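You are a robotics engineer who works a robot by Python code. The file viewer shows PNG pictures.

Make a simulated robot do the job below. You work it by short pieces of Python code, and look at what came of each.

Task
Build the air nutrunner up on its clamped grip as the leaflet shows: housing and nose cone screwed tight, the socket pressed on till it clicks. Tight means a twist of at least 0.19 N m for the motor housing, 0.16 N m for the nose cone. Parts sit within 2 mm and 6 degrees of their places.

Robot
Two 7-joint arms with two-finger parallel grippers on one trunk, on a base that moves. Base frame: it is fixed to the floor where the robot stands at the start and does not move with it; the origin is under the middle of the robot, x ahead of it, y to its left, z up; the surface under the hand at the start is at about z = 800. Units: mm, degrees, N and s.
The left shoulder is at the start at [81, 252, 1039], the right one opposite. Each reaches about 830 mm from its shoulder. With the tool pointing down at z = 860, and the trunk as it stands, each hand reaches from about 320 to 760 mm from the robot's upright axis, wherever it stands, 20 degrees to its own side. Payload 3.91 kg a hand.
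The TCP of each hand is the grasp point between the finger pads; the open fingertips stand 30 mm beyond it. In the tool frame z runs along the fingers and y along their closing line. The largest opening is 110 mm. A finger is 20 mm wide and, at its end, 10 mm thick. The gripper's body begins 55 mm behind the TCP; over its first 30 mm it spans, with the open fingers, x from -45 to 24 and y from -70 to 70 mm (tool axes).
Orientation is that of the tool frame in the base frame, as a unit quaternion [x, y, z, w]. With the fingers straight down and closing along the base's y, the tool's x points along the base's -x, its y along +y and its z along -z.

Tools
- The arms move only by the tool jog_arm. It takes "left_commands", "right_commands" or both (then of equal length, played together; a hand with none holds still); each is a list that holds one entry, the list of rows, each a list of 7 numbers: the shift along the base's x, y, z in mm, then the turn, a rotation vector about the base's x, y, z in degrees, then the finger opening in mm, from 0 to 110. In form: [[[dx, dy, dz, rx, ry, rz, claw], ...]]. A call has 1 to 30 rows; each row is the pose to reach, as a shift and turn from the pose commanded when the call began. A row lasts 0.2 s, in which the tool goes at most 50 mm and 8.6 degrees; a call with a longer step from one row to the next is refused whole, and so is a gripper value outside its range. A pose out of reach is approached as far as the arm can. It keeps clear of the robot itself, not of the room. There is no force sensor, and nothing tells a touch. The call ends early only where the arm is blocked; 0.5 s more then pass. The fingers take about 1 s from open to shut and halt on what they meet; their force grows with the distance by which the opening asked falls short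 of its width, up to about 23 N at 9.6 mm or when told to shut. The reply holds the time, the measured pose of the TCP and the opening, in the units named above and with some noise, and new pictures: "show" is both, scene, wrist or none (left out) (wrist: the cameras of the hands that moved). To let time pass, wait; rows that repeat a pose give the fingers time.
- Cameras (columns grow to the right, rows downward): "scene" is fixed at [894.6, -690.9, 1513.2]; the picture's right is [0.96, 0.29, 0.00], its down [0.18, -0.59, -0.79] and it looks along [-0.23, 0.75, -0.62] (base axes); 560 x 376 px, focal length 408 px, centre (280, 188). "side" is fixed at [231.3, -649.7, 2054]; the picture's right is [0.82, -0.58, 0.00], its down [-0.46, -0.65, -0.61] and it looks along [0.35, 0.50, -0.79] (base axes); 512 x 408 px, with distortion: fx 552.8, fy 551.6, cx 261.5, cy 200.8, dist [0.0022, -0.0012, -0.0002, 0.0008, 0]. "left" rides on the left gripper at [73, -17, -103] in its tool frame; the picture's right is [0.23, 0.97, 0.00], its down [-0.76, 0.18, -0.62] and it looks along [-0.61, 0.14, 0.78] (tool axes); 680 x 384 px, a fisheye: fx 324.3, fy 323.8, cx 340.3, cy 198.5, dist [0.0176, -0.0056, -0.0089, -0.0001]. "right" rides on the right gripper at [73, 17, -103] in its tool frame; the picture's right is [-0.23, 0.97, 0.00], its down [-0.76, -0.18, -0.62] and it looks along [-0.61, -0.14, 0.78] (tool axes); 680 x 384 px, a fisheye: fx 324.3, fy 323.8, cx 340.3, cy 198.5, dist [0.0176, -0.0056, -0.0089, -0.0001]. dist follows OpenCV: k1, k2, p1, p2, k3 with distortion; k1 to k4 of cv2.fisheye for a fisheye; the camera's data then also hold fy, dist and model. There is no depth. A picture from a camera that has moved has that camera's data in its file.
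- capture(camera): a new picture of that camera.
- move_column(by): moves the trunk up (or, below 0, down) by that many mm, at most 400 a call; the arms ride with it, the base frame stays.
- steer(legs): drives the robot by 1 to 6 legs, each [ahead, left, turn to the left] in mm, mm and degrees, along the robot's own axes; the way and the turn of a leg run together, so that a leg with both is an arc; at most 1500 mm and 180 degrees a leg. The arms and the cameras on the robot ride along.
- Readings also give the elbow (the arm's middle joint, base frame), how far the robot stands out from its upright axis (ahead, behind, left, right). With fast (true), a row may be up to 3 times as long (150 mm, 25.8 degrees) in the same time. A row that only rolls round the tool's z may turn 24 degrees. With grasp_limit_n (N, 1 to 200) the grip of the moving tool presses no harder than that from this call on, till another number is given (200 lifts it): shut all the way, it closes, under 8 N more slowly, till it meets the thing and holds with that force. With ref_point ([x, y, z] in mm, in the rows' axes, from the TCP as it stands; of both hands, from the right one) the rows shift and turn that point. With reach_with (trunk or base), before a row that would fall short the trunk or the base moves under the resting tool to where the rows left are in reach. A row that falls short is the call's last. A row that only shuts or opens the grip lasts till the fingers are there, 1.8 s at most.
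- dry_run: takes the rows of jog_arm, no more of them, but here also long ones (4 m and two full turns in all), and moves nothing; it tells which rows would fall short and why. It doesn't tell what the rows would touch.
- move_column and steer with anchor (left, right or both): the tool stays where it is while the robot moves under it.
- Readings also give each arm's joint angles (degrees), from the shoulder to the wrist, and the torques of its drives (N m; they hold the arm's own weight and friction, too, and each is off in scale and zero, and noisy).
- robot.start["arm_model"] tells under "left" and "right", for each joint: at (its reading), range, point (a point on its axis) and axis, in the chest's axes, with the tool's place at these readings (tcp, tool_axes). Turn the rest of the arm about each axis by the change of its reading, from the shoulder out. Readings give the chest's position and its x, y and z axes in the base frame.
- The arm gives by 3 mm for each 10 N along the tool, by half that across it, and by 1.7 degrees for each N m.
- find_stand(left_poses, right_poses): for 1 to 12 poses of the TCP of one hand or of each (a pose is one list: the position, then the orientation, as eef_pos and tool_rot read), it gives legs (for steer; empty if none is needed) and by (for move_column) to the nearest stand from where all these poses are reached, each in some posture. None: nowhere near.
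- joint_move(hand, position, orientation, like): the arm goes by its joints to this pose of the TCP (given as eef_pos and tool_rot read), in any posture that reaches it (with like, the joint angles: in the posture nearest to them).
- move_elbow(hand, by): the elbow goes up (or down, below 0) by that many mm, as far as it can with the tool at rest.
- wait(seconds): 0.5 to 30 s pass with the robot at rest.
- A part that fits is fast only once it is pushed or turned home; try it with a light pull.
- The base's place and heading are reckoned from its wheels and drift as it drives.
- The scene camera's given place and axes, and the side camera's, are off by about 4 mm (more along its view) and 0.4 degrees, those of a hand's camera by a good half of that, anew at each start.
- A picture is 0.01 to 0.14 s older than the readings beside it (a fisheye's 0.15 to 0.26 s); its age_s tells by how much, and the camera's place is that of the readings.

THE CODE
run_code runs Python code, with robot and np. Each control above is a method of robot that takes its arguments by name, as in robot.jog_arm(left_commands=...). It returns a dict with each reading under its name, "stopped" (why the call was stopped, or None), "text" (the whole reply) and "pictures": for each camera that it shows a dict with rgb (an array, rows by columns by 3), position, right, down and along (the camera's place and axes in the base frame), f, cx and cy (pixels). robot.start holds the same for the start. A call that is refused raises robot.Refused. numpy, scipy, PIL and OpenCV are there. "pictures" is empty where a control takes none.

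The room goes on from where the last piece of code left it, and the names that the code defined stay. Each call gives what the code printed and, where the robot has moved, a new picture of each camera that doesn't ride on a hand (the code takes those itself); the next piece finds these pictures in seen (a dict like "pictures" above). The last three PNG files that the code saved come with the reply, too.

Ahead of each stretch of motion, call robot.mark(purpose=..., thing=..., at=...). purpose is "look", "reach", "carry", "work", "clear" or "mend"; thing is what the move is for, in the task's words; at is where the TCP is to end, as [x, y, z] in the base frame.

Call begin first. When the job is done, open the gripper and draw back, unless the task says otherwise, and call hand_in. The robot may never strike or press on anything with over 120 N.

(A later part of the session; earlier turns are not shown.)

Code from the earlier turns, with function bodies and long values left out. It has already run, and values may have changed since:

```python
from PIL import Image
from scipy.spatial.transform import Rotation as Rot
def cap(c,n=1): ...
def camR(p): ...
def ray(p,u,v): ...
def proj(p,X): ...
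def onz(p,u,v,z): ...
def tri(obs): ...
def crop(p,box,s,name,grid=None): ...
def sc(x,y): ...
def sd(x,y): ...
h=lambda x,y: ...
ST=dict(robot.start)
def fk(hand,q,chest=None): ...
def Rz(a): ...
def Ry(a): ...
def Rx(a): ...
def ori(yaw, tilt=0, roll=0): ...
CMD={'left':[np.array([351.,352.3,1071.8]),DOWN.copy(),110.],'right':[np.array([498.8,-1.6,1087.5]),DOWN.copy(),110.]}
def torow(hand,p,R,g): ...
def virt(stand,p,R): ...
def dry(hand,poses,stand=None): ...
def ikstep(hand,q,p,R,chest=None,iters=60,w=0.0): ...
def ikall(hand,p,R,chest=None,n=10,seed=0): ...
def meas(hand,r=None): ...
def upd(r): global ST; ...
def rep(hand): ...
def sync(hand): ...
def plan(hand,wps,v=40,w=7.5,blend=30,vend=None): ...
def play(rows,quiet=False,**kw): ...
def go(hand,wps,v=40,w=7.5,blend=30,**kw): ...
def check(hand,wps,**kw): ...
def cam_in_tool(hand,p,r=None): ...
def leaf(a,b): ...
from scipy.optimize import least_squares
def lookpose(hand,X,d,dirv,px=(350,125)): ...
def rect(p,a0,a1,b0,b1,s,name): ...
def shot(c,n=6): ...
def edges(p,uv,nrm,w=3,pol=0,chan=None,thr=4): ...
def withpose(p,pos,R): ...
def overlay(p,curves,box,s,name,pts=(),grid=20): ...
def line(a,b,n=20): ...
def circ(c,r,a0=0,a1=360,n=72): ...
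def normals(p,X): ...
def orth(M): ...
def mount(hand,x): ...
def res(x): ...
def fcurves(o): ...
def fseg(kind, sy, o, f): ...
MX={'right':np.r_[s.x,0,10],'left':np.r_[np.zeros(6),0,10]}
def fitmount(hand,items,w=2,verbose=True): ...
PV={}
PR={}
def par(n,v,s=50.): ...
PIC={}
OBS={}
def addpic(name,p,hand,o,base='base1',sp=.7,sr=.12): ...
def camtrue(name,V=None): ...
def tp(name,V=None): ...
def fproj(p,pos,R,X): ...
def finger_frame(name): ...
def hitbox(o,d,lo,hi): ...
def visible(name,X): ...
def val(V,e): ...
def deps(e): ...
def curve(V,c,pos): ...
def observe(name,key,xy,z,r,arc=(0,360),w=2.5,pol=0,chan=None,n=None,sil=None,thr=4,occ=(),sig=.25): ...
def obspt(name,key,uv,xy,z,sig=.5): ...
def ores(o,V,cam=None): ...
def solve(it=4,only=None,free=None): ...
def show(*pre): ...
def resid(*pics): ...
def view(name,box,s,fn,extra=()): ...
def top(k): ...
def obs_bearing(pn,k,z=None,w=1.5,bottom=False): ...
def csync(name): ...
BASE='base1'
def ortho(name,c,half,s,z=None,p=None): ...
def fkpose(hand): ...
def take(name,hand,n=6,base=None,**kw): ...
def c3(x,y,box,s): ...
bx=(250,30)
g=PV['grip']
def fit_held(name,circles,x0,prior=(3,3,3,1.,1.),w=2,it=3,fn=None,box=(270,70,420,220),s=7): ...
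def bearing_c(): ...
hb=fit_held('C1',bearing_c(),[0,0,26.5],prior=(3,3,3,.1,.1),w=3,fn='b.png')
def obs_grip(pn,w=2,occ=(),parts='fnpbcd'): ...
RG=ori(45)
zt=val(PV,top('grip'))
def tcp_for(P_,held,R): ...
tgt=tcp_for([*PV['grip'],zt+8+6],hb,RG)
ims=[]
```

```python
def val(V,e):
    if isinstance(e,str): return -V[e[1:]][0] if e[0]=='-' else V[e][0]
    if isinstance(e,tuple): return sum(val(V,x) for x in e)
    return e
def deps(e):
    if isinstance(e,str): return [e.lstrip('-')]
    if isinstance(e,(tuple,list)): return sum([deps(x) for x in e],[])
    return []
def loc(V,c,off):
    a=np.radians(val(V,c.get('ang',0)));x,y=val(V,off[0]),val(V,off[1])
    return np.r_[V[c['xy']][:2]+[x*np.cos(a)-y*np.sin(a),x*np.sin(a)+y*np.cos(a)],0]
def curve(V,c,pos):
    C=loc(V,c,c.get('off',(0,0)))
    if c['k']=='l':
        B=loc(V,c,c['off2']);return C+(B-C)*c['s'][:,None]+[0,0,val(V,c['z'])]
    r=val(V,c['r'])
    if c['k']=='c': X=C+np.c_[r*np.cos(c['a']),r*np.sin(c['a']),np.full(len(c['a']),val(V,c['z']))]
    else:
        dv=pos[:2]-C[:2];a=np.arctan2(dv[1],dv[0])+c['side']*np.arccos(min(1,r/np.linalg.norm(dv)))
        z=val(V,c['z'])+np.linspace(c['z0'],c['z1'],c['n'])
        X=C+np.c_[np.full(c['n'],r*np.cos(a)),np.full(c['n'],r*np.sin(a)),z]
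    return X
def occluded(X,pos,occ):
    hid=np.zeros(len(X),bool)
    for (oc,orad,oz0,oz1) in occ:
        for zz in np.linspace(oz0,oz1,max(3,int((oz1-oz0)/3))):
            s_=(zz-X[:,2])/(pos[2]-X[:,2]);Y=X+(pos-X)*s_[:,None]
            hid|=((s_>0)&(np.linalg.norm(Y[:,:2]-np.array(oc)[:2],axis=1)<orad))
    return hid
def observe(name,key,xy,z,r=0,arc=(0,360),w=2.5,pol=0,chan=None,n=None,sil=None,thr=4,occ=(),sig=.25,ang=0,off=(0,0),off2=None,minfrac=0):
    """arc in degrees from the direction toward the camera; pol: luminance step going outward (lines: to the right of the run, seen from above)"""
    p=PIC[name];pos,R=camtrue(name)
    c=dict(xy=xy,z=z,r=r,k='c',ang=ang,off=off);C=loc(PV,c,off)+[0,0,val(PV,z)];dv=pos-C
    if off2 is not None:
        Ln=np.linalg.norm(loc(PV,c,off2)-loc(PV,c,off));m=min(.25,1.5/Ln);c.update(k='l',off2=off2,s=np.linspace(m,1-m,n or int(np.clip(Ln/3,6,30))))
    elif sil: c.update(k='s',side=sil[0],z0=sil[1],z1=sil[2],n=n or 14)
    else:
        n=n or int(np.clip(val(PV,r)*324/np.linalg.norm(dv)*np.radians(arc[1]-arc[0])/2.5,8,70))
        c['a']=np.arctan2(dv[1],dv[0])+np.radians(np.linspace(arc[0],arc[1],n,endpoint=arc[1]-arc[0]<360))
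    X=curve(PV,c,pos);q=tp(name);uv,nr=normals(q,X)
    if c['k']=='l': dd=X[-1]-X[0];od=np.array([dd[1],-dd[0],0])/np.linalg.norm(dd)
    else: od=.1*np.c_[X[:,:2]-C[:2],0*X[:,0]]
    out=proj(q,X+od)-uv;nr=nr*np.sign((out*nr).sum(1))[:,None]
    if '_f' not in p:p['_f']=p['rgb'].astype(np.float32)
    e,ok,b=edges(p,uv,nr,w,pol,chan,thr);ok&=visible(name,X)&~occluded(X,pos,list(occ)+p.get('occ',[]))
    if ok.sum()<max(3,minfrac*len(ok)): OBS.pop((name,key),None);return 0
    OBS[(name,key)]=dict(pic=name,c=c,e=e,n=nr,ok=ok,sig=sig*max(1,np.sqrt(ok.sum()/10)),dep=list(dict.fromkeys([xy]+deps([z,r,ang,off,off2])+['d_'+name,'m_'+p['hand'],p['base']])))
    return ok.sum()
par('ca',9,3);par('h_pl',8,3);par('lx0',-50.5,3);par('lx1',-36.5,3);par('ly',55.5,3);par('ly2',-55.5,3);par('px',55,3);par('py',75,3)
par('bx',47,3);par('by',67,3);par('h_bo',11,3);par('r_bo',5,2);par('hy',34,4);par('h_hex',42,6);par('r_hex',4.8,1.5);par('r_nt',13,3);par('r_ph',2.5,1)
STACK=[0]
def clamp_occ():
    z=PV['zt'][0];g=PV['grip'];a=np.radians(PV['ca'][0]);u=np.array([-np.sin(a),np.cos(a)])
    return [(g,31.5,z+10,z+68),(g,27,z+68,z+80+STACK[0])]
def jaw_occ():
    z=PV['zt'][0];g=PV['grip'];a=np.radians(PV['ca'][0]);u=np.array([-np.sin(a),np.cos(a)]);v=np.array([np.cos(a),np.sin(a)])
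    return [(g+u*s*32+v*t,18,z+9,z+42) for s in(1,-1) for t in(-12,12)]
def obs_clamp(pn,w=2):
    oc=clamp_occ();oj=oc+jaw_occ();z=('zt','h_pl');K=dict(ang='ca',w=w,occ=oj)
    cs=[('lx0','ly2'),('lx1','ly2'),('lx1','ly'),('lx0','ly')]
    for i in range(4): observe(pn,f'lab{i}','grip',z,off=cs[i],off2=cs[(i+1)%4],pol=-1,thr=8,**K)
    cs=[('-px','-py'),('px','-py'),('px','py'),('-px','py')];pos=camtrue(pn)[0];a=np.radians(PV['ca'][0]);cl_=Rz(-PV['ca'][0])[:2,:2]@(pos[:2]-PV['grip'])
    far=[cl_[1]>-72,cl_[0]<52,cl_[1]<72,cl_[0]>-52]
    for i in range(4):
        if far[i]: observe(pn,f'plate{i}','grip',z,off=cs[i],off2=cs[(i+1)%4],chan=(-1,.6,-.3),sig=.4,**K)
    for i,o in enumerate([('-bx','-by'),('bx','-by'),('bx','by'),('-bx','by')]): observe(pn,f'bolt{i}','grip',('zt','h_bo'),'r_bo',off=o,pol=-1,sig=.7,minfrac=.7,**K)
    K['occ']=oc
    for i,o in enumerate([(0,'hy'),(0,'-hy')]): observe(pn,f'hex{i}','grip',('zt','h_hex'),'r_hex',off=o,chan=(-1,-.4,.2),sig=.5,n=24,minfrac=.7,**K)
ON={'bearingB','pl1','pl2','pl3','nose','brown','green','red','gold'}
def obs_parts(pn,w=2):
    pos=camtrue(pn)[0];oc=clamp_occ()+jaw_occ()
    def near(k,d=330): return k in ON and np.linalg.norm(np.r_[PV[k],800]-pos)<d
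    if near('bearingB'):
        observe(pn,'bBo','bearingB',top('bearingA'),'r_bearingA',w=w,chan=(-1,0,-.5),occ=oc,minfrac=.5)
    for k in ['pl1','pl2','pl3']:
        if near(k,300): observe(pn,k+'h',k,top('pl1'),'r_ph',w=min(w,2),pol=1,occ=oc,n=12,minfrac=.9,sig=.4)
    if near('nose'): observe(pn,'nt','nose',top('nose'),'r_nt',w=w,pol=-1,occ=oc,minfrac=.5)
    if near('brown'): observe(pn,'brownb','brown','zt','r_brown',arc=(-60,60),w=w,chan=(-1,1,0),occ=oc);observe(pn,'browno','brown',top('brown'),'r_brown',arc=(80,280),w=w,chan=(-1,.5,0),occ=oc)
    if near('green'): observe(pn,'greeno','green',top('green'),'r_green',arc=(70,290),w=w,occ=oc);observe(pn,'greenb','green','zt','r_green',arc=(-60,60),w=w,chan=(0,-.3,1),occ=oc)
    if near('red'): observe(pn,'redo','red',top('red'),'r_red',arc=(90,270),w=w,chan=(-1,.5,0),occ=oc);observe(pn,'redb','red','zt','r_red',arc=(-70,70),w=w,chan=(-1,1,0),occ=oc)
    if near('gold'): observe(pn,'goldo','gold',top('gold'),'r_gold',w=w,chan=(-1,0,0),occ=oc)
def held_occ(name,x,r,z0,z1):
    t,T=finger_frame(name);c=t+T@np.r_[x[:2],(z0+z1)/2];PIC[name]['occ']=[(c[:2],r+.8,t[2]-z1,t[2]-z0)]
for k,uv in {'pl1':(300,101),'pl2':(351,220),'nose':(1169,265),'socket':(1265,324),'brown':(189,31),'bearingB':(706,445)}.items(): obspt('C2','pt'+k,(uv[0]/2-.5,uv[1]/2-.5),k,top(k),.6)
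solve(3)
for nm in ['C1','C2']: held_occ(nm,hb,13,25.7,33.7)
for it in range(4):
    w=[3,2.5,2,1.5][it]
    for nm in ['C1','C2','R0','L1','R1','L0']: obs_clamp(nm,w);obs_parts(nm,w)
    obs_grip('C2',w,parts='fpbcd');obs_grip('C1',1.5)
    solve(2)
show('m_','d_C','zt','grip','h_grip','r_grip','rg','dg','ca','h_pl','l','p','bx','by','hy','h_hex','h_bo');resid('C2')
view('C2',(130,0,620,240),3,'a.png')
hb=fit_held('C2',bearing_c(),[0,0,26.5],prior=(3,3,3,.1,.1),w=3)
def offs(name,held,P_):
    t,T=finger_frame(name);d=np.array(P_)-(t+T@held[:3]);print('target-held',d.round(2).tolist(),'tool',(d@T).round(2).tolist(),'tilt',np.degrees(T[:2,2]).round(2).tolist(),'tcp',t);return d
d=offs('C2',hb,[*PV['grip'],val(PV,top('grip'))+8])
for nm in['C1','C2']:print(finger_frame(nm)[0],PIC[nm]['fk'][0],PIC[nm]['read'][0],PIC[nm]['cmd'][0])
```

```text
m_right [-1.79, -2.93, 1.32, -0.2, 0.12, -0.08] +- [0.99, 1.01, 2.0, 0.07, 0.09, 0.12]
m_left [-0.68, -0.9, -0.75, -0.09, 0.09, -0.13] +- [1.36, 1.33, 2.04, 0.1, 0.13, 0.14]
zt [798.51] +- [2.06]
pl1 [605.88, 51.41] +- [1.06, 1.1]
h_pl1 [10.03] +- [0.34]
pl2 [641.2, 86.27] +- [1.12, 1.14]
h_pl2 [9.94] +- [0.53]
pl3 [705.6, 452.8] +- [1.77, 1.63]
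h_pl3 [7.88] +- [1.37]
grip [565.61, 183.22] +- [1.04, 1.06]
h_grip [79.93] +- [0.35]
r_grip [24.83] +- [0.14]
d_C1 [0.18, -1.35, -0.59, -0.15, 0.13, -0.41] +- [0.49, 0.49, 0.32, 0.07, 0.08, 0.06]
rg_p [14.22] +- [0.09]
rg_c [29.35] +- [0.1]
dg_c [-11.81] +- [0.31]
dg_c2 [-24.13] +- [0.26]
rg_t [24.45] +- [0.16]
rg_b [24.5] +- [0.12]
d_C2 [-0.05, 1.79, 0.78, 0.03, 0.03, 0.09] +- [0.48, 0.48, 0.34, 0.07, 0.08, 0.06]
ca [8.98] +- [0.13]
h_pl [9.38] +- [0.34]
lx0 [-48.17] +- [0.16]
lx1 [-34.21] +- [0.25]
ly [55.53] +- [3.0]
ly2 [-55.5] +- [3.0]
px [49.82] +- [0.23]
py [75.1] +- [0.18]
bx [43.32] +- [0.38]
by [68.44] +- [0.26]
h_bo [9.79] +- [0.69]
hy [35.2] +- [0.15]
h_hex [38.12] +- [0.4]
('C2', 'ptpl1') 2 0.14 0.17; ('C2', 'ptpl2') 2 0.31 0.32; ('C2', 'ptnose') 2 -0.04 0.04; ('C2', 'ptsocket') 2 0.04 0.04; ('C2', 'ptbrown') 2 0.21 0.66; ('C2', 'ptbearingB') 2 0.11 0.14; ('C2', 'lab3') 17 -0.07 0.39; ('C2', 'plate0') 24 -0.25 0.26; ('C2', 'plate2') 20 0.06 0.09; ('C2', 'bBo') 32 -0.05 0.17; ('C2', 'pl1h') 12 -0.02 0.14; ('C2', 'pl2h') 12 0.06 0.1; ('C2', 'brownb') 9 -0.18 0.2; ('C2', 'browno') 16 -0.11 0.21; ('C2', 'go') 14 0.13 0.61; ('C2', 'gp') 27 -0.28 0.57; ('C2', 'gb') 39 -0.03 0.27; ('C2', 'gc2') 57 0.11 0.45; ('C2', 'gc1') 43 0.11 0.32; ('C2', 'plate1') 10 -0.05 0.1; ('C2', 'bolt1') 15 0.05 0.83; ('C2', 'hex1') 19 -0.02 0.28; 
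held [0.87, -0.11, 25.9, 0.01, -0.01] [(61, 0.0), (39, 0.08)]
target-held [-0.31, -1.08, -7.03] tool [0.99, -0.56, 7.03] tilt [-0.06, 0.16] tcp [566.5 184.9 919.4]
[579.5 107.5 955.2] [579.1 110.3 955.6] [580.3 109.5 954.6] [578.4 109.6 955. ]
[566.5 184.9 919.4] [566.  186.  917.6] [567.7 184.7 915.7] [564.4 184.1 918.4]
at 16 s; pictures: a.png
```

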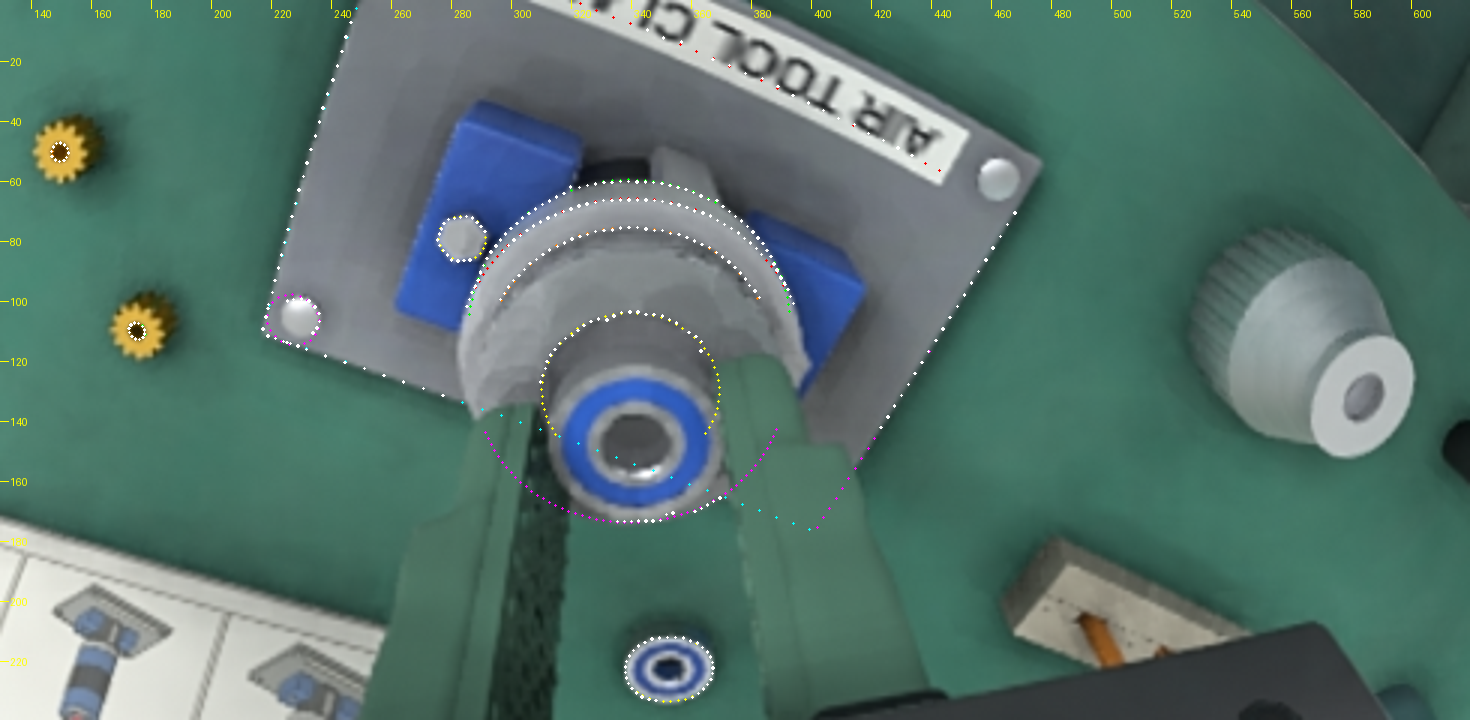

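```python
par('lx0',-46,3);par('lx1',-32,3);par('bx',42,3);par('by',67,3);par('r_bo',5,1);par('h_bo',12,3);par('r_nt',15,3)
for n in PIC: PR['d_'+n]=(np.zeros(6),np.array([1.2]*3+[.2]*3))
for k in list(OBS):
    if k[1][:3] in('lab','bol'): OBS.pop(k)
for it in range(4):
    w=[3,2.5,2,1.5][it]
    for nm in ['C1','C2','R0','L1','R1','L0']: obs_clamp(nm,w);obs_parts(nm,w)
    obs_grip('C2',1.5,parts='fpbcd');obs_grip('C1',1.5)
    solve(2)
show('m_','d_C','zt','grip','h_grip','r_grip','rg','dg','ca','h_pl','l','px','py','bx','by','hy','h_hex','h_bo','r_bo','r_nt','r_bea');resid('C2');resid('C1')
view('C2',(130,0,620,240),3,'a.png');view('C1',(230,0,660,240),3,'b.png')
d=offs('C2',hb,[*PV['grip'],val(PV,top('grip'))+8])
for nm in['C1','C2']:print(finger_frame(nm)[0],PIC[nm]['fk'][0],PIC[nm]['read'][0],PIC[nm]['cmd'][0])
```

```text
m_right [-1.33, -2.7, 1.45, -0.21, 0.11, -0.06] +- [1.41, 1.42, 2.03, 0.09, 0.11, 0.15]
m_left [-0.74, -0.4, -0.99, -0.09, 0.14, -0.09] +- [1.73, 1.78, 2.09, 0.14, 0.15, 0.17]
zt [798.33] +- [2.17]
r_bearingA [13.16] +- [0.06]
h_pl1 [9.96] +- [0.35]
h_pl2 [9.89] +- [0.54]
h_pl3 [8.05] +- [1.39]
grip [565.2, 183.36] +- [1.5, 1.45]
h_grip [79.89] +- [0.4]
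r_grip [24.84] +- [0.15]
d_C1 [0.32, -1.11, -0.61, -0.17, 0.2, -0.42] +- [0.77, 0.78, 0.51, 0.1, 0.12, 0.09]
rg_p [14.22] +- [0.09]
rg_c [29.37] +- [0.12]
dg_c [-11.76] +- [0.31]
dg_c2 [-24.1] +- [0.26]
rg_t [24.43] +- [0.17]
rg_b [24.52] +- [0.13]
d_C2 [0.02, 2.06, 0.77, 0.0, 0.08, 0.09] +- [0.77, 0.77, 0.53, 0.1, 0.11, 0.09]
ca [9.0] +- [0.15]
h_pl [9.3] +- [0.36]
lx0 [-48.26] +- [0.2]
lx1 [-30.89] +- [0.23]
ly [55.51] +- [3.0]
ly2 [-55.49] +- [3.0]
px [49.72] +- [0.28]
py [75.16] +- [0.25]
bx [40.79] +- [0.33]
by [66.39] +- [0.26]
h_bo [11.97] +- [0.6]
r_bo [4.78] +- [0.12]
hy [35.19] +- [0.17]
h_hex [37.98] +- [0.42]
r_nt [16.68] +- [0.1]
('C2', 'ptpl1') 2 0.13 0.16; ('C2', 'ptpl2') 2 0.3 0.31; ('C2', 'ptnose') 2 0.27 0.28; ('C2', 'ptsocket') 2 0.06 0.06; ('C2', 'ptbrown') 2 0.2 0.65; ('C2', 'ptbearingB') 2 0.12 0.15; ('C2', 'plate0') 24 -0.23 0.23; ('C2', 'plate2') 20 0.07 0.11; ('C2', 'bBo') 31 -0.05 0.16; ('C2', 'pl1h') 12 -0.02 0.15; ('C2', 'pl2h') 12 0.06 0.1; ('C2', 'brownb') 9 -0.19 0.2; ('C2', 'browno') 16 -0.11 0.22; ('C2', 'go') 14 0.13 0.61; ('C2', 'gp') 27 -0.27 0.58; ('C2', 'gb') 39 -0.01 0.27; ('C2', 'gc2') 56 0.09 0.43; ('C2', 'gc1') 43 0.1 0.32; ('C2', 'plate1') 10 -0.07 0.11; ('C2', 'hex1') 19 -0.04 0.26; ('C2', 'bolt1') 16 -0.02 0.18; ('C2', 'nt') 52 -0.01 0.08; ('C2', 'lab3') 18 -0.07 0.38; 
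('C1', 'ptpl1') 2 0.22 0.29; ('C1', 'ptpl2') 2 0.24 0.26; ('C1', 'ptnose') 2 0.27 0.27; ('C1', 'ptsocket') 2 -0.08 0.12; ('C1', 'ptring') 2 -0.45 0.7; ('C1', 'go') 26 -0.03 0.17; ('C1', 'gp') 35 -0.03 0.6; ('C1', 'gn') 25 0.09 0.59; ('C1', 'gb') 24 -0.0 0.27; ('C1', 'gc2') 38 0.0 0.27; ('C1', 'gc1') 22 -0.21 0.23; ('C1', 'plate2') 19 0.05 0.09; ('C1', 'pl1h') 12 -0.0 0.13; ('C1', 'pl2h') 12 0.0 0.12; ('C1', 'brownb') 12 0.2 0.28; ('C1', 'browno') 21 0.01 0.27; ('C1', 'hex1') 20 -0.04 0.28; ('C1', 'lab3') 24 0.07 0.32; 
target-held [-0.29, -1.07, -7.12] tool [0.96, -0.57, 7.12] tilt [-0.11, 0.15] tcp [566.1 185.  919.2]
[579.1 107.6 955.1] [579.1 110.3 955.6] [580.3 109.5 954.6] [578.4 109.6 955. ]
[566.1 185.  919.2] [566.  186.  917.6] [567.7 184.7 915.7] [564.4 184.1 918.4]
at 16 s; pictures: a.png, b.png
```

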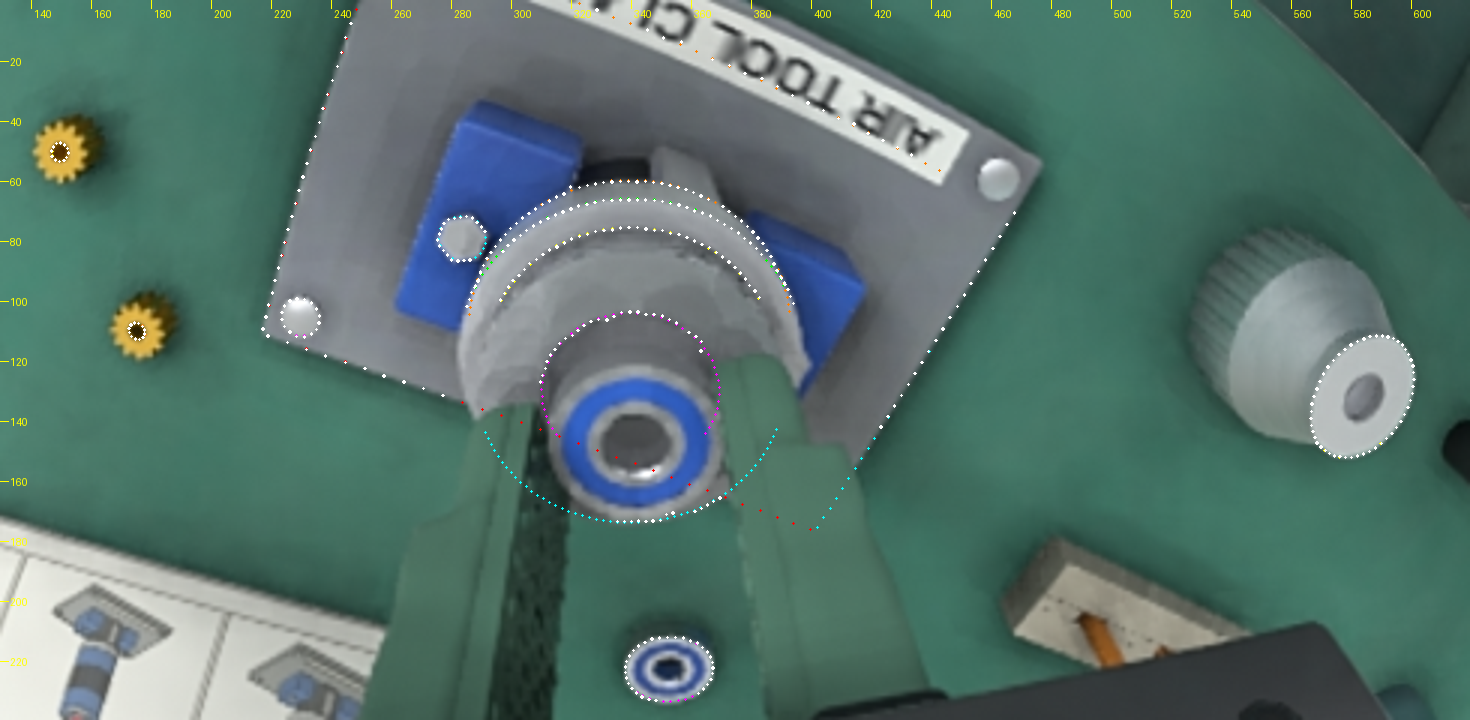

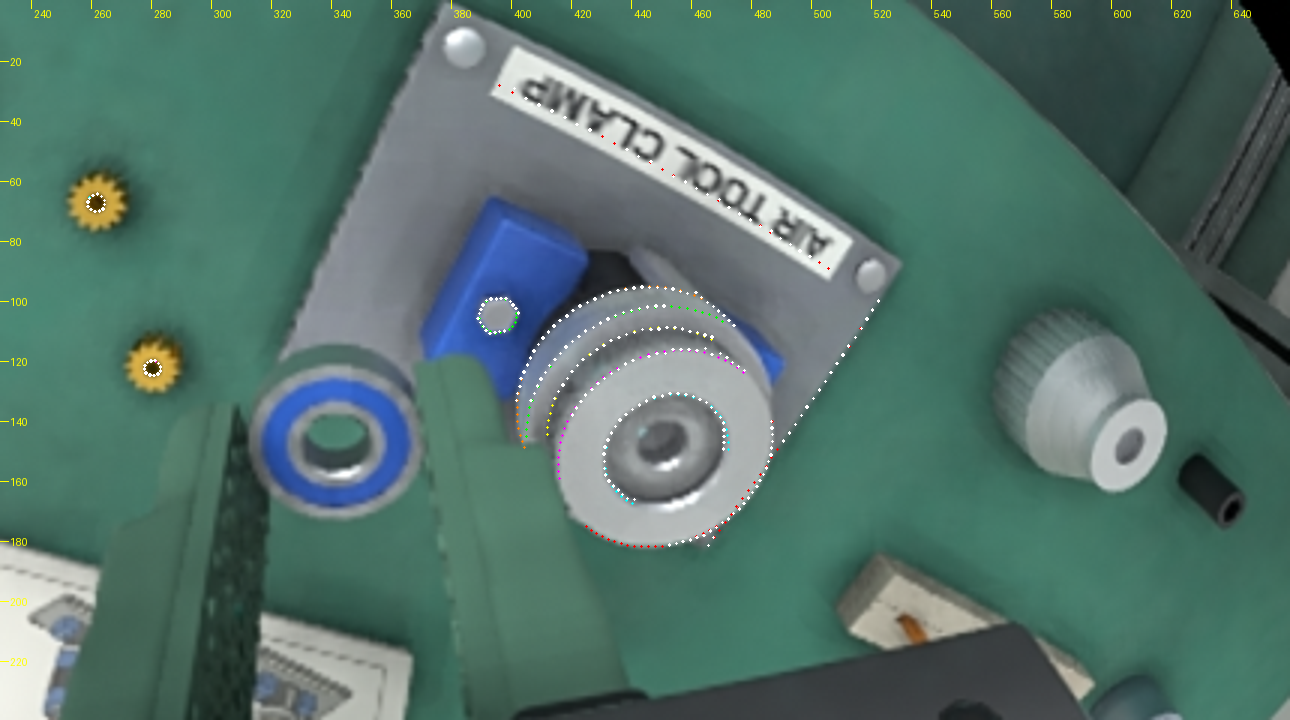

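```python
Rc=Rz(-9)[:2,:2]
for uv in [(512,47),(490,96),(853,237),(836,280),(464,47),(871,273)]:
    X=onz(tp('C1'),*c3(*uv,(230,0),3),val(PV,('zt','h_pl')));print(Rc@(X[:2]-PV['grip']))
par('lx0',-60,3);par('lx1',-46.2,3);par('bx2',-56,3)
def obs_clamp(pn,w=2):
    oc=clamp_occ();oj=oc+jaw_occ();z=('zt','h_pl');K=dict(ang='ca',w=w,occ=oj)
    cs=[('lx0','ly2'),('lx1','ly2'),('lx1','ly'),('lx0','ly')]
    for i in range(4): observe(pn,f'lab{i}','grip',z,off=cs[i],off2=cs[(i+1)%4],pol=-1,thr=8,**K)
    cs=[(-62,'-py'),('px','-py'),('px','py'),(-62,'py')];pos=camtrue(pn)[0];cl_=Rz(-PV['ca'][0])[:2,:2]@(pos[:2]-PV['grip'])
    far=[cl_[1]>-72,cl_[0]<47,cl_[1]<72]
    for i in range(3):
        if far[i]: observe(pn,f'plate{i}','grip',z,off=cs[i],off2=cs[(i+1)%4],chan=(-1,.6,-.3),sig=.4,**K)
    for i,o in enumerate([('bx2','-by'),('bx','-by'),('bx','by'),('bx2','by')]): observe(pn,f'bolt{i}','grip',('zt','h_bo'),'r_bo',off=o,pol=-1,sig=.7,minfrac=.7,**K)
    K['occ']=oc
    for i,o in enumerate([(0,'hy'),(0,'-hy')]): observe(pn,f'hex{i}','grip',('zt','h_hex'),'r_hex',off=o,chan=(-1,-.4,.2),sig=.5,n=24,minfrac=.7,**K)
for k in list(OBS):
    if k[1][:3] in('lab','bol'): OBS.pop(k)
for it in range(4):
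    w=[3,2.5,2,1.5][it]
    for nm in ['C1','C2','R0','L1','R1','L0']: obs_clamp(nm,w);obs_parts(nm,w)
    obs_grip('C2',1.5,parts='fpbcd');obs_grip('C1',1.5)
    solve(2)
show('m_','d_C','zt','grip','h_grip','r_grip','rg','dg','ca','h_pl','l','px','py','bx','by','hy','h_hex','h_bo','r_bo','r_nt','r_bea');resid('C2');resid('C1')
view('C1',(230,0,660,240),3,'b.png')
d=offs('C2',hb,[*PV['grip'],val(PV,top('grip'))+8])
for nm in['C1','C2']:print(finger_frame(nm)[0],PIC[nm]['fk'][0],PIC[nm]['read'][0],PIC[nm]['cmd'][0])
```

```text
[-58.6 -55.6]
[-44.8 -55. ]
[-60.   55.3]
[-46.5  58.2]
[-53.4 -66.2]
[-54.1  67.2]
m_right [-1.27, -2.77, 1.42, -0.22, 0.1, -0.05] +- [1.41, 1.42, 2.03, 0.09, 0.11, 0.15]
m_left [-0.49, -0.32, -0.99, -0.11, 0.11, -0.08] +- [1.72, 1.75, 2.09, 0.13, 0.15, 0.17]
zt [798.28] +- [2.16]
r_bearingA [13.16] +- [0.06]
h_pl1 [9.86] +- [0.34]
h_pl2 [9.8] +- [0.54]
h_pl3 [8.2] +- [1.37]
grip [565.32, 183.4] +- [1.49, 1.45]
h_grip [79.74] +- [0.39]
r_grip [24.9] +- [0.15]
d_C1 [0.36, -1.25, -0.6, -0.13, 0.21, -0.42] +- [0.77, 0.77, 0.51, 0.1, 0.11, 0.09]
rg_p [14.23] +- [0.09]
rg_c [29.42] +- [0.12]
dg_c [-11.79] +- [0.31]
dg_c2 [-24.09] +- [0.26]
rg_t [24.47] +- [0.17]
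rg_b [24.55] +- [0.13]
d_C2 [0.02, 2.14, 0.8, 0.01, 0.06, 0.07] +- [0.77, 0.77, 0.53, 0.1, 0.1, 0.09]
ca [9.01] +- [0.15]
h_pl [9.94] +- [0.31]
lx0 [-59.51] +- [0.21]
lx1 [-45.23] +- [0.18]
ly [55.7] +- [0.19]
ly2 [-55.41] +- [0.18]
px [49.36] +- [0.26]
py [74.92] +- [0.24]
bx [40.8] +- [0.29]
by [66.45] +- [0.22]
h_bo [11.67] +- [0.37]
r_bo [4.82] +- [0.07]
hy [35.21] +- [0.17]
h_hex [37.79] +- [0.41]
r_nt [16.69] +- [0.1]
bx2 [-53.53] +- [0.23]
('C2', 'ptpl1') 2 0.12 0.14; ('C2', 'ptpl2') 2 0.28 0.29; ('C2', 'ptnose') 2 0.28 0.28; ('C2', 'ptsocket') 2 0.09 0.09; ('C2', 'ptbrown') 2 0.18 0.64; ('C2', 'ptbearingB') 2 0.11 0.12; ('C2', 'plate0') 22 -0.38 0.4; ('C2', 'plate2') 21 0.07 0.13; ('C2', 'bBo') 32 -0.07 0.17; ('C2', 'pl1h') 12 -0.04 0.15; ('C2', 'pl2h') 12 0.06 0.1; ('C2', 'brownb') 9 -0.19 0.22; ('C2', 'browno') 16 -0.11 0.22; ('C2', 'go') 14 0.13 0.6; ('C2', 'gp') 27 -0.25 0.58; ('C2', 'gb') 39 -0.0 0.28; ('C2', 'gc2') 56 0.07 0.43; ('C2', 'gc1') 42 0.11 0.29; ('C2', 'plate1') 10 -0.02 0.09; ('C2', 'hex1') 19 -0.01 0.26; ('C2', 'nt') 52 -0.01 0.08; ('C2', 'lab1') 25 0.08 0.12; ('C2', 'lab2') 6 0.05 0.08; ('C2', 'lab3') 16 0.02 0.08; ('C2', 'bolt1') 16 0.02 0.22; ('C2', 'bolt3') 17 -0.14 0.23; 
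('C1', 'ptpl1') 2 0.24 0.31; ('C1', 'ptpl2') 2 0.26 0.28; ('C1', 'ptnose') 2 0.23 0.24; ('C1', 'ptsocket') 2 -0.13 0.15; ('C1', 'ptring') 2 -0.48 0.68; ('C1', 'go') 26 -0.03 0.17; ('C1', 'gp') 35 -0.04 0.59; ('C1', 'gn') 25 0.1 0.58; ('C1', 'gb') 24 -0.01 0.28; ('C1', 'gc2') 38 -0.02 0.28; ('C1', 'gc1') 22 -0.22 0.24; ('C1', 'plate2') 19 0.18 0.2; ('C1', 'pl1h') 12 0.01 0.12; ('C1', 'pl2h') 12 0.0 0.12; ('C1', 'brownb') 12 0.2 0.3; ('C1', 'browno') 21 0.0 0.26; ('C1', 'hex1') 21 -0.08 0.28; ('C1', 'lab0') 6 0.07 0.15; ('C1', 'lab1') 30 0.0 0.09; ('C1', 'lab2') 6 -0.09 0.09; ('C1', 'lab3') 30 0.05 0.09; ('C1', 'bolt3') 13 0.01 0.18; ('C1', 'bolt0') 15 -0.09 0.16; 
target-held [-0.18, -1.02, -7.38] tool [0.85, -0.61, 7.38] tilt [-0.1, 0.17] tcp [566.1 185.  919.3]
[579.2 107.4 955.1] [579.1 110.3 955.6] [580.3 109.5 954.6] [578.4 109.6 955. ]
[566.1 185.  919.3] [566.  186.  917.6] [567.7 184.7 915.7] [564.4 184.1 918.4]
at 16 s; pictures: b.png
```

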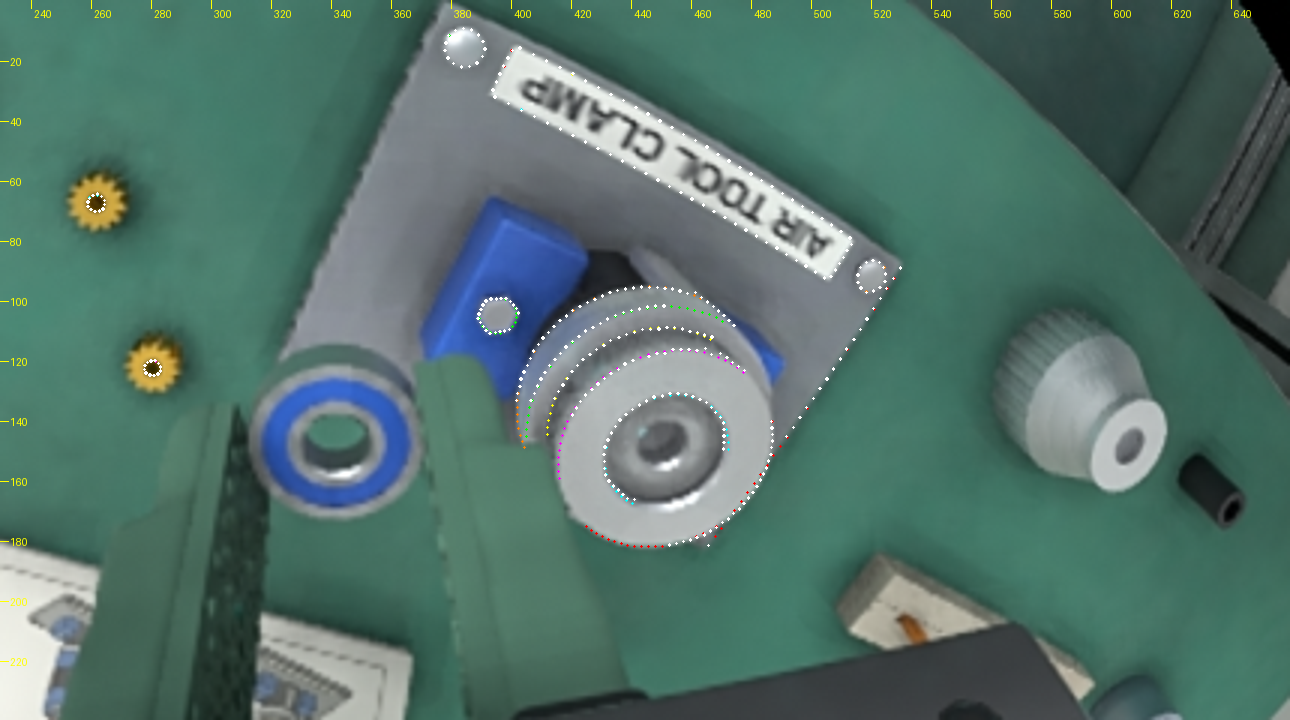

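```python
def rel(hand,d,g=None,v=6,R=None,**kw):
    return go(hand,[(CMD[hand][0]+np.array(d,float),R,g)],v=v,**kw)
def locate(nm,ws=(4,2.5,1.5),extra=None,full=False):
    for w in ws:
        obs_clamp(nm,w);obs_parts(nm,w)
        if extra: extra(nm,w)
        solve(2,only=[nm],free=['d_'+nm])
    if full: solve(2)
def cmpmove(a,b):
    A,B=PIC[a],PIC[b];np.set_printoptions(precision=2)
    print('vision',finger_frame(b)[0]-finger_frame(a)[0],'fk',B['fk'][0]-A['fk'][0],'read',B['read'][0]-A['read'][0],'cam',B['position']-A['position'],'cmd',B['cmd'][0]-A['cmd'][0]);np.set_printoptions(precision=1)
r=rel('right',[d[0],d[1],d[2]+1.0])
take('C3','right',sp=1.2,sr=.2);PV['d_C3'][:]=PV['d_C2']
held_occ('C3',hb,13,25.7,33.7)
locate('C3',extra=lambda nm,w:obs_grip(nm,min(w,2),parts='fbcd'));resid('C3');cmpmove('C2','C3')
hb=fit_held('C3',bearing_c(),[0,0,26.5],prior=(3,3,3,.1,.1),w=3)
d=offs('C3',hb,[*PV['grip'],val(PV,top('grip'))+8])
view('C3',(250,50,450,230),6,'a.png');print(PIC['C2']['tq'],PIC['C3']['tq'])
```

```text
right t 16.4 pos [567.1 185.1 910.7] meas-cmd [2.91, 1.97, -1.29] drot [0.11, 0.04, 0.18] open 25.4 q [131.0, 15.0, -88.0, 104.0, -82.0, 92.0, -126.0]
('C3', 'lab1') 25 0.08 0.15; ('C3', 'lab2') 6 -0.04 0.08; ('C3', 'lab3') 16 0.01 0.09; ('C3', 'plate0') 22 -0.41 0.46; ('C3', 'plate1') 10 -0.03 0.13; ('C3', 'plate2') 21 0.19 0.2; ('C3', 'bolt1') 16 -0.08 0.17; ('C3', 'bolt3') 17 -0.19 0.23; ('C3', 'hex1') 19 0.08 0.29; ('C3', 'bBo') 27 -0.04 0.14; ('C3', 'nt') 53 0.03 0.11; ('C3', 'brownb') 9 -0.24 0.28; ('C3', 'browno') 18 -0.06 0.19; ('C3', 'go') 22 -0.14 0.28; ('C3', 'gb') 40 -0.11 0.29; ('C3', 'gc2') 58 0.01 0.43; ('C3', 'gc1') 45 -0.17 0.38; ('C3', 'pl1h') 12 -0.07 0.15; ('C3', 'pl2h') 12 -0.01 0.19; 
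vision [ 0.26 -0.25 -4.52] fk [-0.   -0.4  -6.26] read [-0.6  0.4 -5. ] cam [ 0.   0.6 -6.4] cmd [-0.18 -1.02 -6.38]
held [0.94, -0.09, 25.79, 0.01, -0.01] [(61, 0.03), (40, 0.05)]
target-held [-0.4, -0.8, -2.97] tool [0.86, -0.29, 2.97] tilt [-0.05, 0.32] tcp [566.3 184.8 914.8]
[16.3  1.4  9.  -0.8 -0.2 -0.2  0.1] [16.4  1.4  8.8 -0.8 -0.2 -0.2  0.1]
at 16 s; pictures: scene, side, a.png
```

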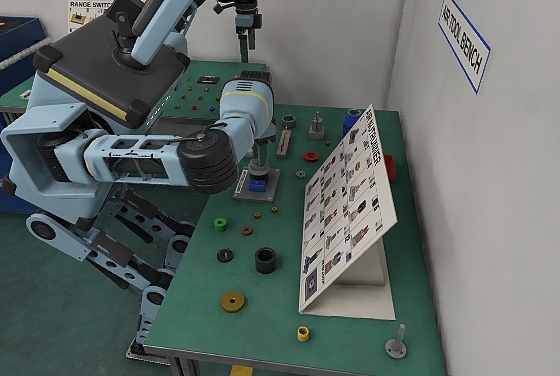

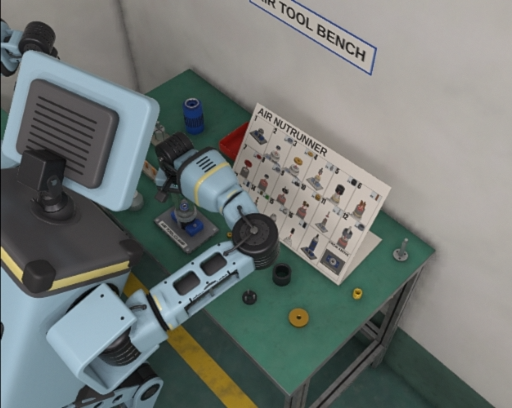

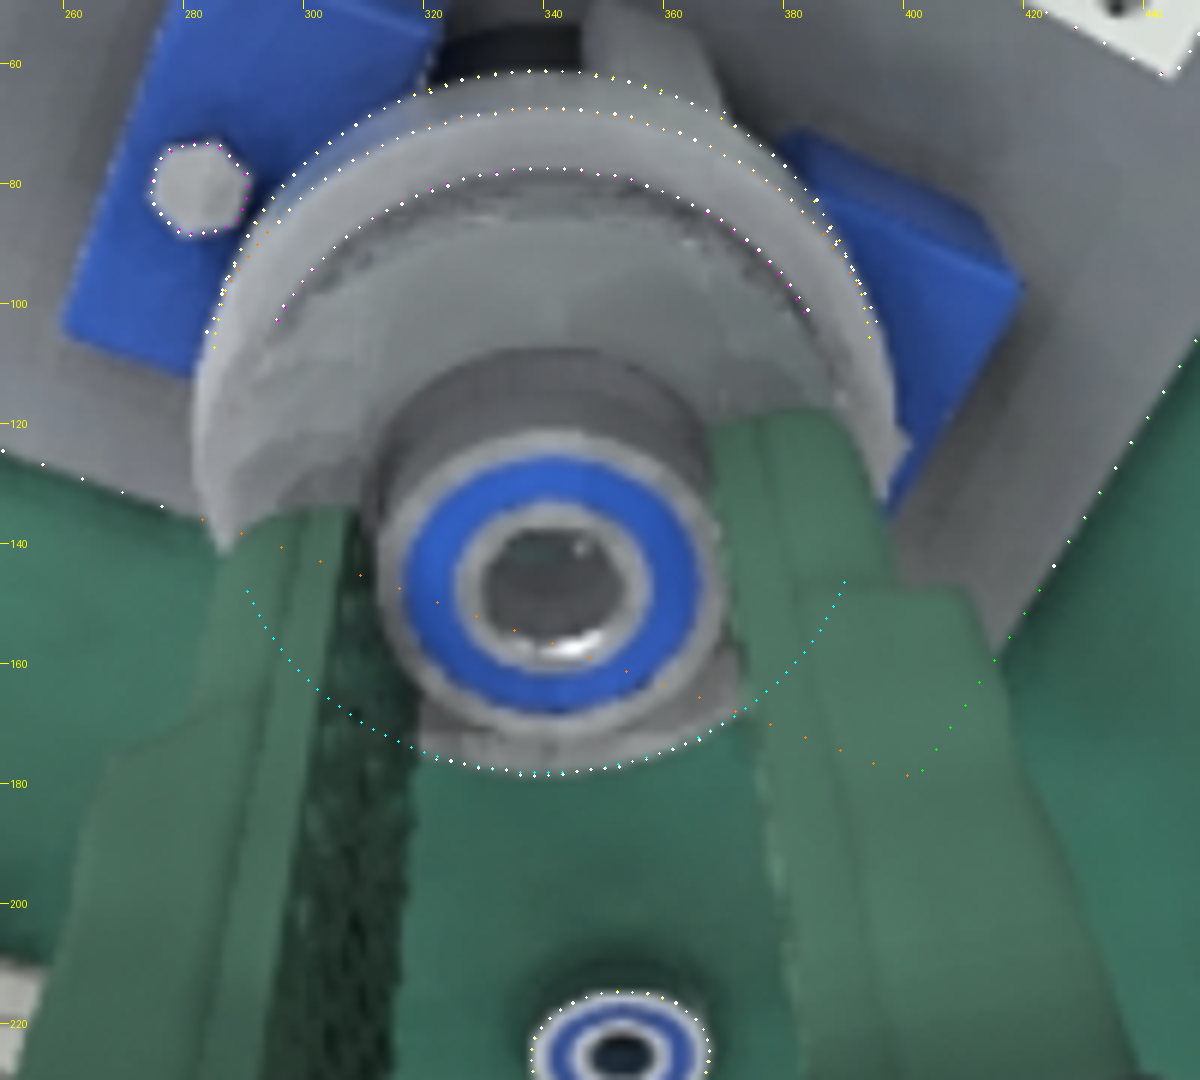

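```python
def shot(c,n=6,wait=True):
    if wait: upd(robot.wait(seconds=.5))
    return cap(c,n)
def take(name,hand,n=6,base=None,wait=True,sp=1.,sr=.15):
    p=shot(hand,n,wait);addpic(name,p,hand,ST[hand+'_opening'],base or BASE,sp=sp,sr=sr);p['read']=meas(hand);p['cmd']=(CMD[hand][0].copy(),CMD[hand][1].copy());p['fk']=fkpose(hand);p['tq']=np.array(ST[hand+'_joint torques']);p['t']=ST['time'];return p
take('C4','right');PV['d_C4'][:]=PV['d_C3']
held_occ('C4',hb,13,25.7,33.7)
locate('C4',extra=lambda nm,w:obs_grip(nm,min(w,2),parts='fbcd'));cmpmove('C3','C4');show('d_C')
hb=fit_held('C4',bearing_c(),[0,0,26.5],prior=(3,3,3,.1,.1),w=3)
d=offs('C4',hb,[*PV['grip'],val(PV,top('grip'))+8])
view('C4',(250,50,450,230),6,'a.png');print(PIC['C3']['tq'],PIC['C4']['tq'],ST['time'])
```

```text
vision [-0.14 -0.08 -2.89] fk [-0.05  0.34  0.  ] read [0. 0. 0.] cam [ 0.   0.  -0.1] cmd [0. 0. 0.]
d_C1 [0.36, -1.25, -0.6, -0.13, 0.21, -0.42] +- [0.77, 0.77, 0.51, 0.1, 0.11, 0.09]
d_C2 [0.02, 2.14, 0.8, 0.01, 0.06, 0.07] +- [0.77, 0.77, 0.53, 0.1, 0.1, 0.09]
d_C3 [0.36, 1.14, 2.68, 0.11, -0.02, 0.01] +- [0.07, 0.06, 0.05, 0.02, 0.04, 0.02]
d_C4 [0.19, 1.05, -0.13, 0.13, -0.03, 0.0] +- [0.06, 0.06, 0.05, 0.02, 0.04, 0.02]
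held [1.03, -0.06, 25.65, 0.01, -0.01] [(61, -0.01), (40, 0.07)]
target-held [-0.19, -0.68, -0.22] tool [0.62, -0.35, 0.22] tilt [-0.02, 0.34] tcp [566.2 184.7 911.9]
[16.4  1.4  8.8 -0.8 -0.2 -0.2  0.1] [16.9  1.1  9.1 -1.  -0.1 -0.1  0. ] 16.9
at 17 s; pictures: scene, side, a.png
```

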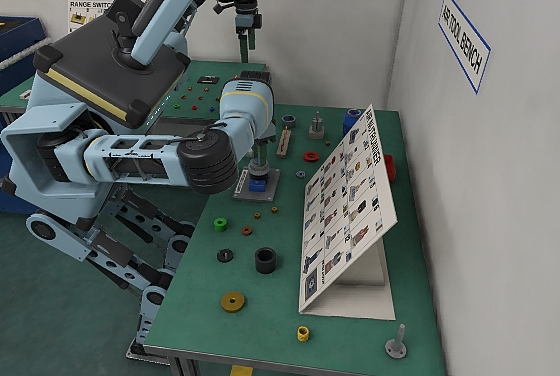

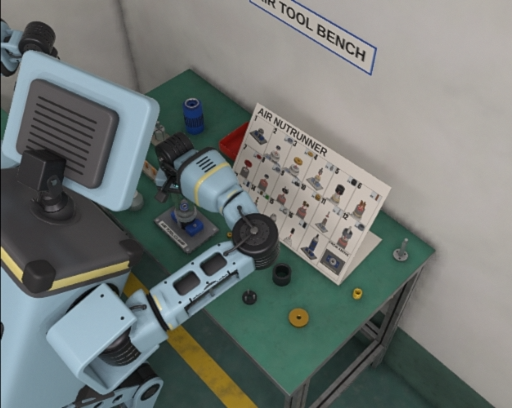

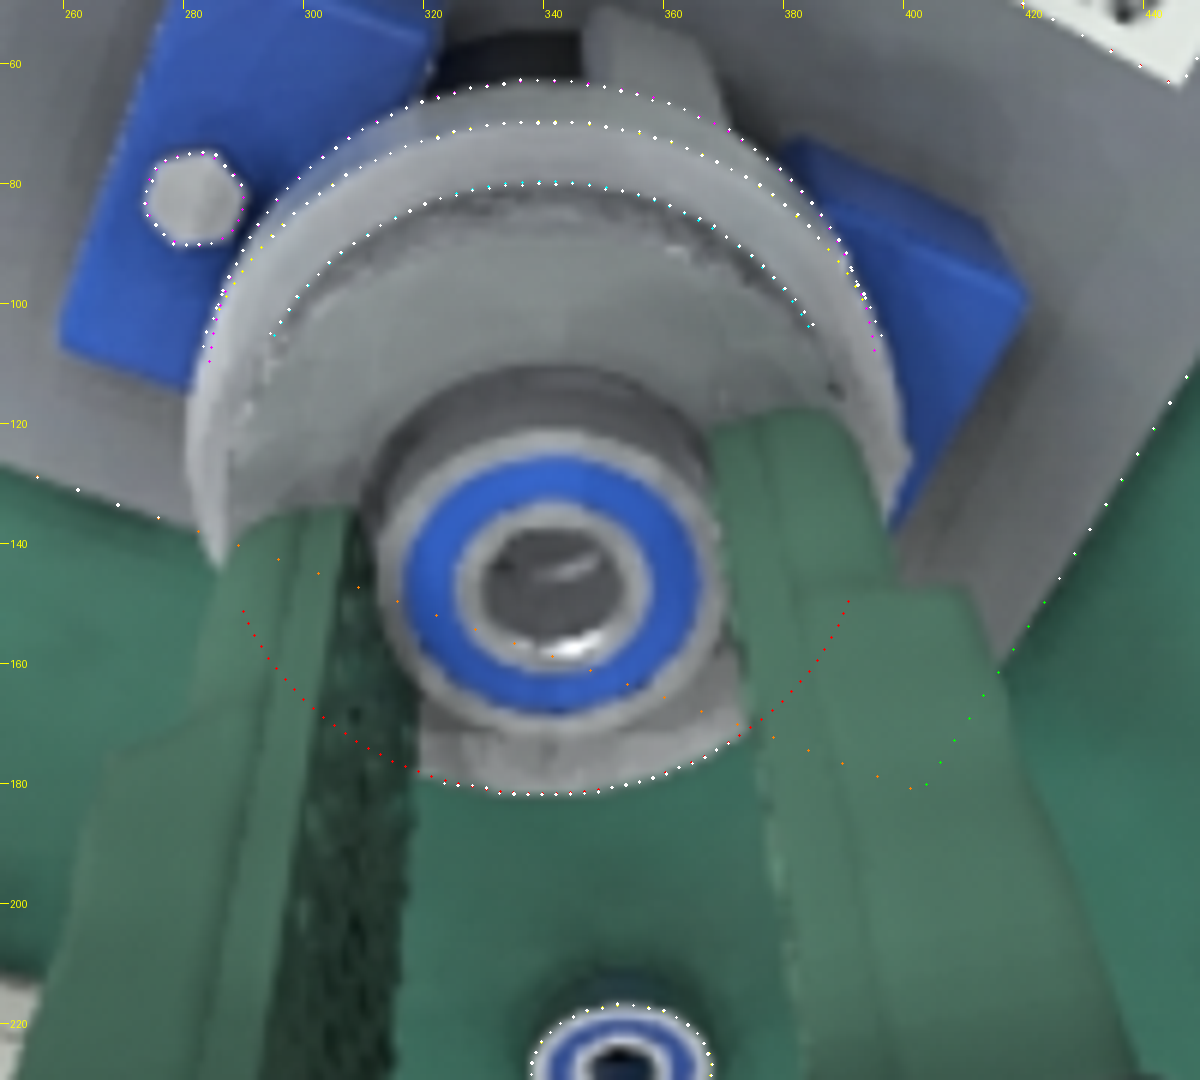

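```python
for n in ['B2','C1','C2','C3']: PR['d_'+n]=(np.zeros(6),np.array([3]*3+[.3]*3))
solve(2)
c=CMD['right'][0].copy();Rr=CMD['right'][1]
r=play({'right':[(c+[-.2,-.7,0],Rr,22),(c+[-.2,-.7,-1.8],Rr,22),(c+[-.2,-.7,-3.7],Rr,22)]})
take('C5','right');PV['d_C5'][:]=PV['d_C4']
held_occ('C5',hb,13,25.7,33.7)
locate('C5',extra=lambda nm,w:obs_grip(nm,min(w,2),parts='fbcd'));cmpmove('C4','C5')
hb=fit_held('C5',bearing_c(),[0,0,26.5],prior=(3,3,3,.1,.1),w=3)
d=offs('C5',hb,[*PV['grip'],val(PV,top('grip'))+8])
view('C5',(250,50,450,230),6,'a.png');print(PIC['C4']['tq'],PIC['C5']['tq'],ST['time'])
```

```text
right t 17.6 pos [567.  183.3 909.7] meas-cmd [3.01, 0.87, 1.41] drot [0.19, -0.17, 0.18] open 25.4 q [131.0, 16.0, -88.0, 104.0, -82.0, 92.0, -126.0]
vision [ 0.16 -1.22 -0.92] fk [-0.02 -1.15 -1.16] read [-0.1 -1.8 -1. ] cam [ 0.8 -0.1 -0.5] cmd [-0.2 -0.7 -3.7]
held [1.48, 0.07, 24.92, 0.0, -0.04] [(61, -0.07), (40, 0.09)]
target-held [0.01, 0.83, 0.12] tool [-0.59, 0.58, -0.11] tilt [0.04, 0.41] tcp [567.  183.2 911. ]
[16.9  1.1  9.1 -1.  -0.1 -0.1  0. ] [14.5  0.3  6.8 -0.6 -0.1 -0.2  0.1] 18.1
at 18 s; pictures: scene, side, a.png
```

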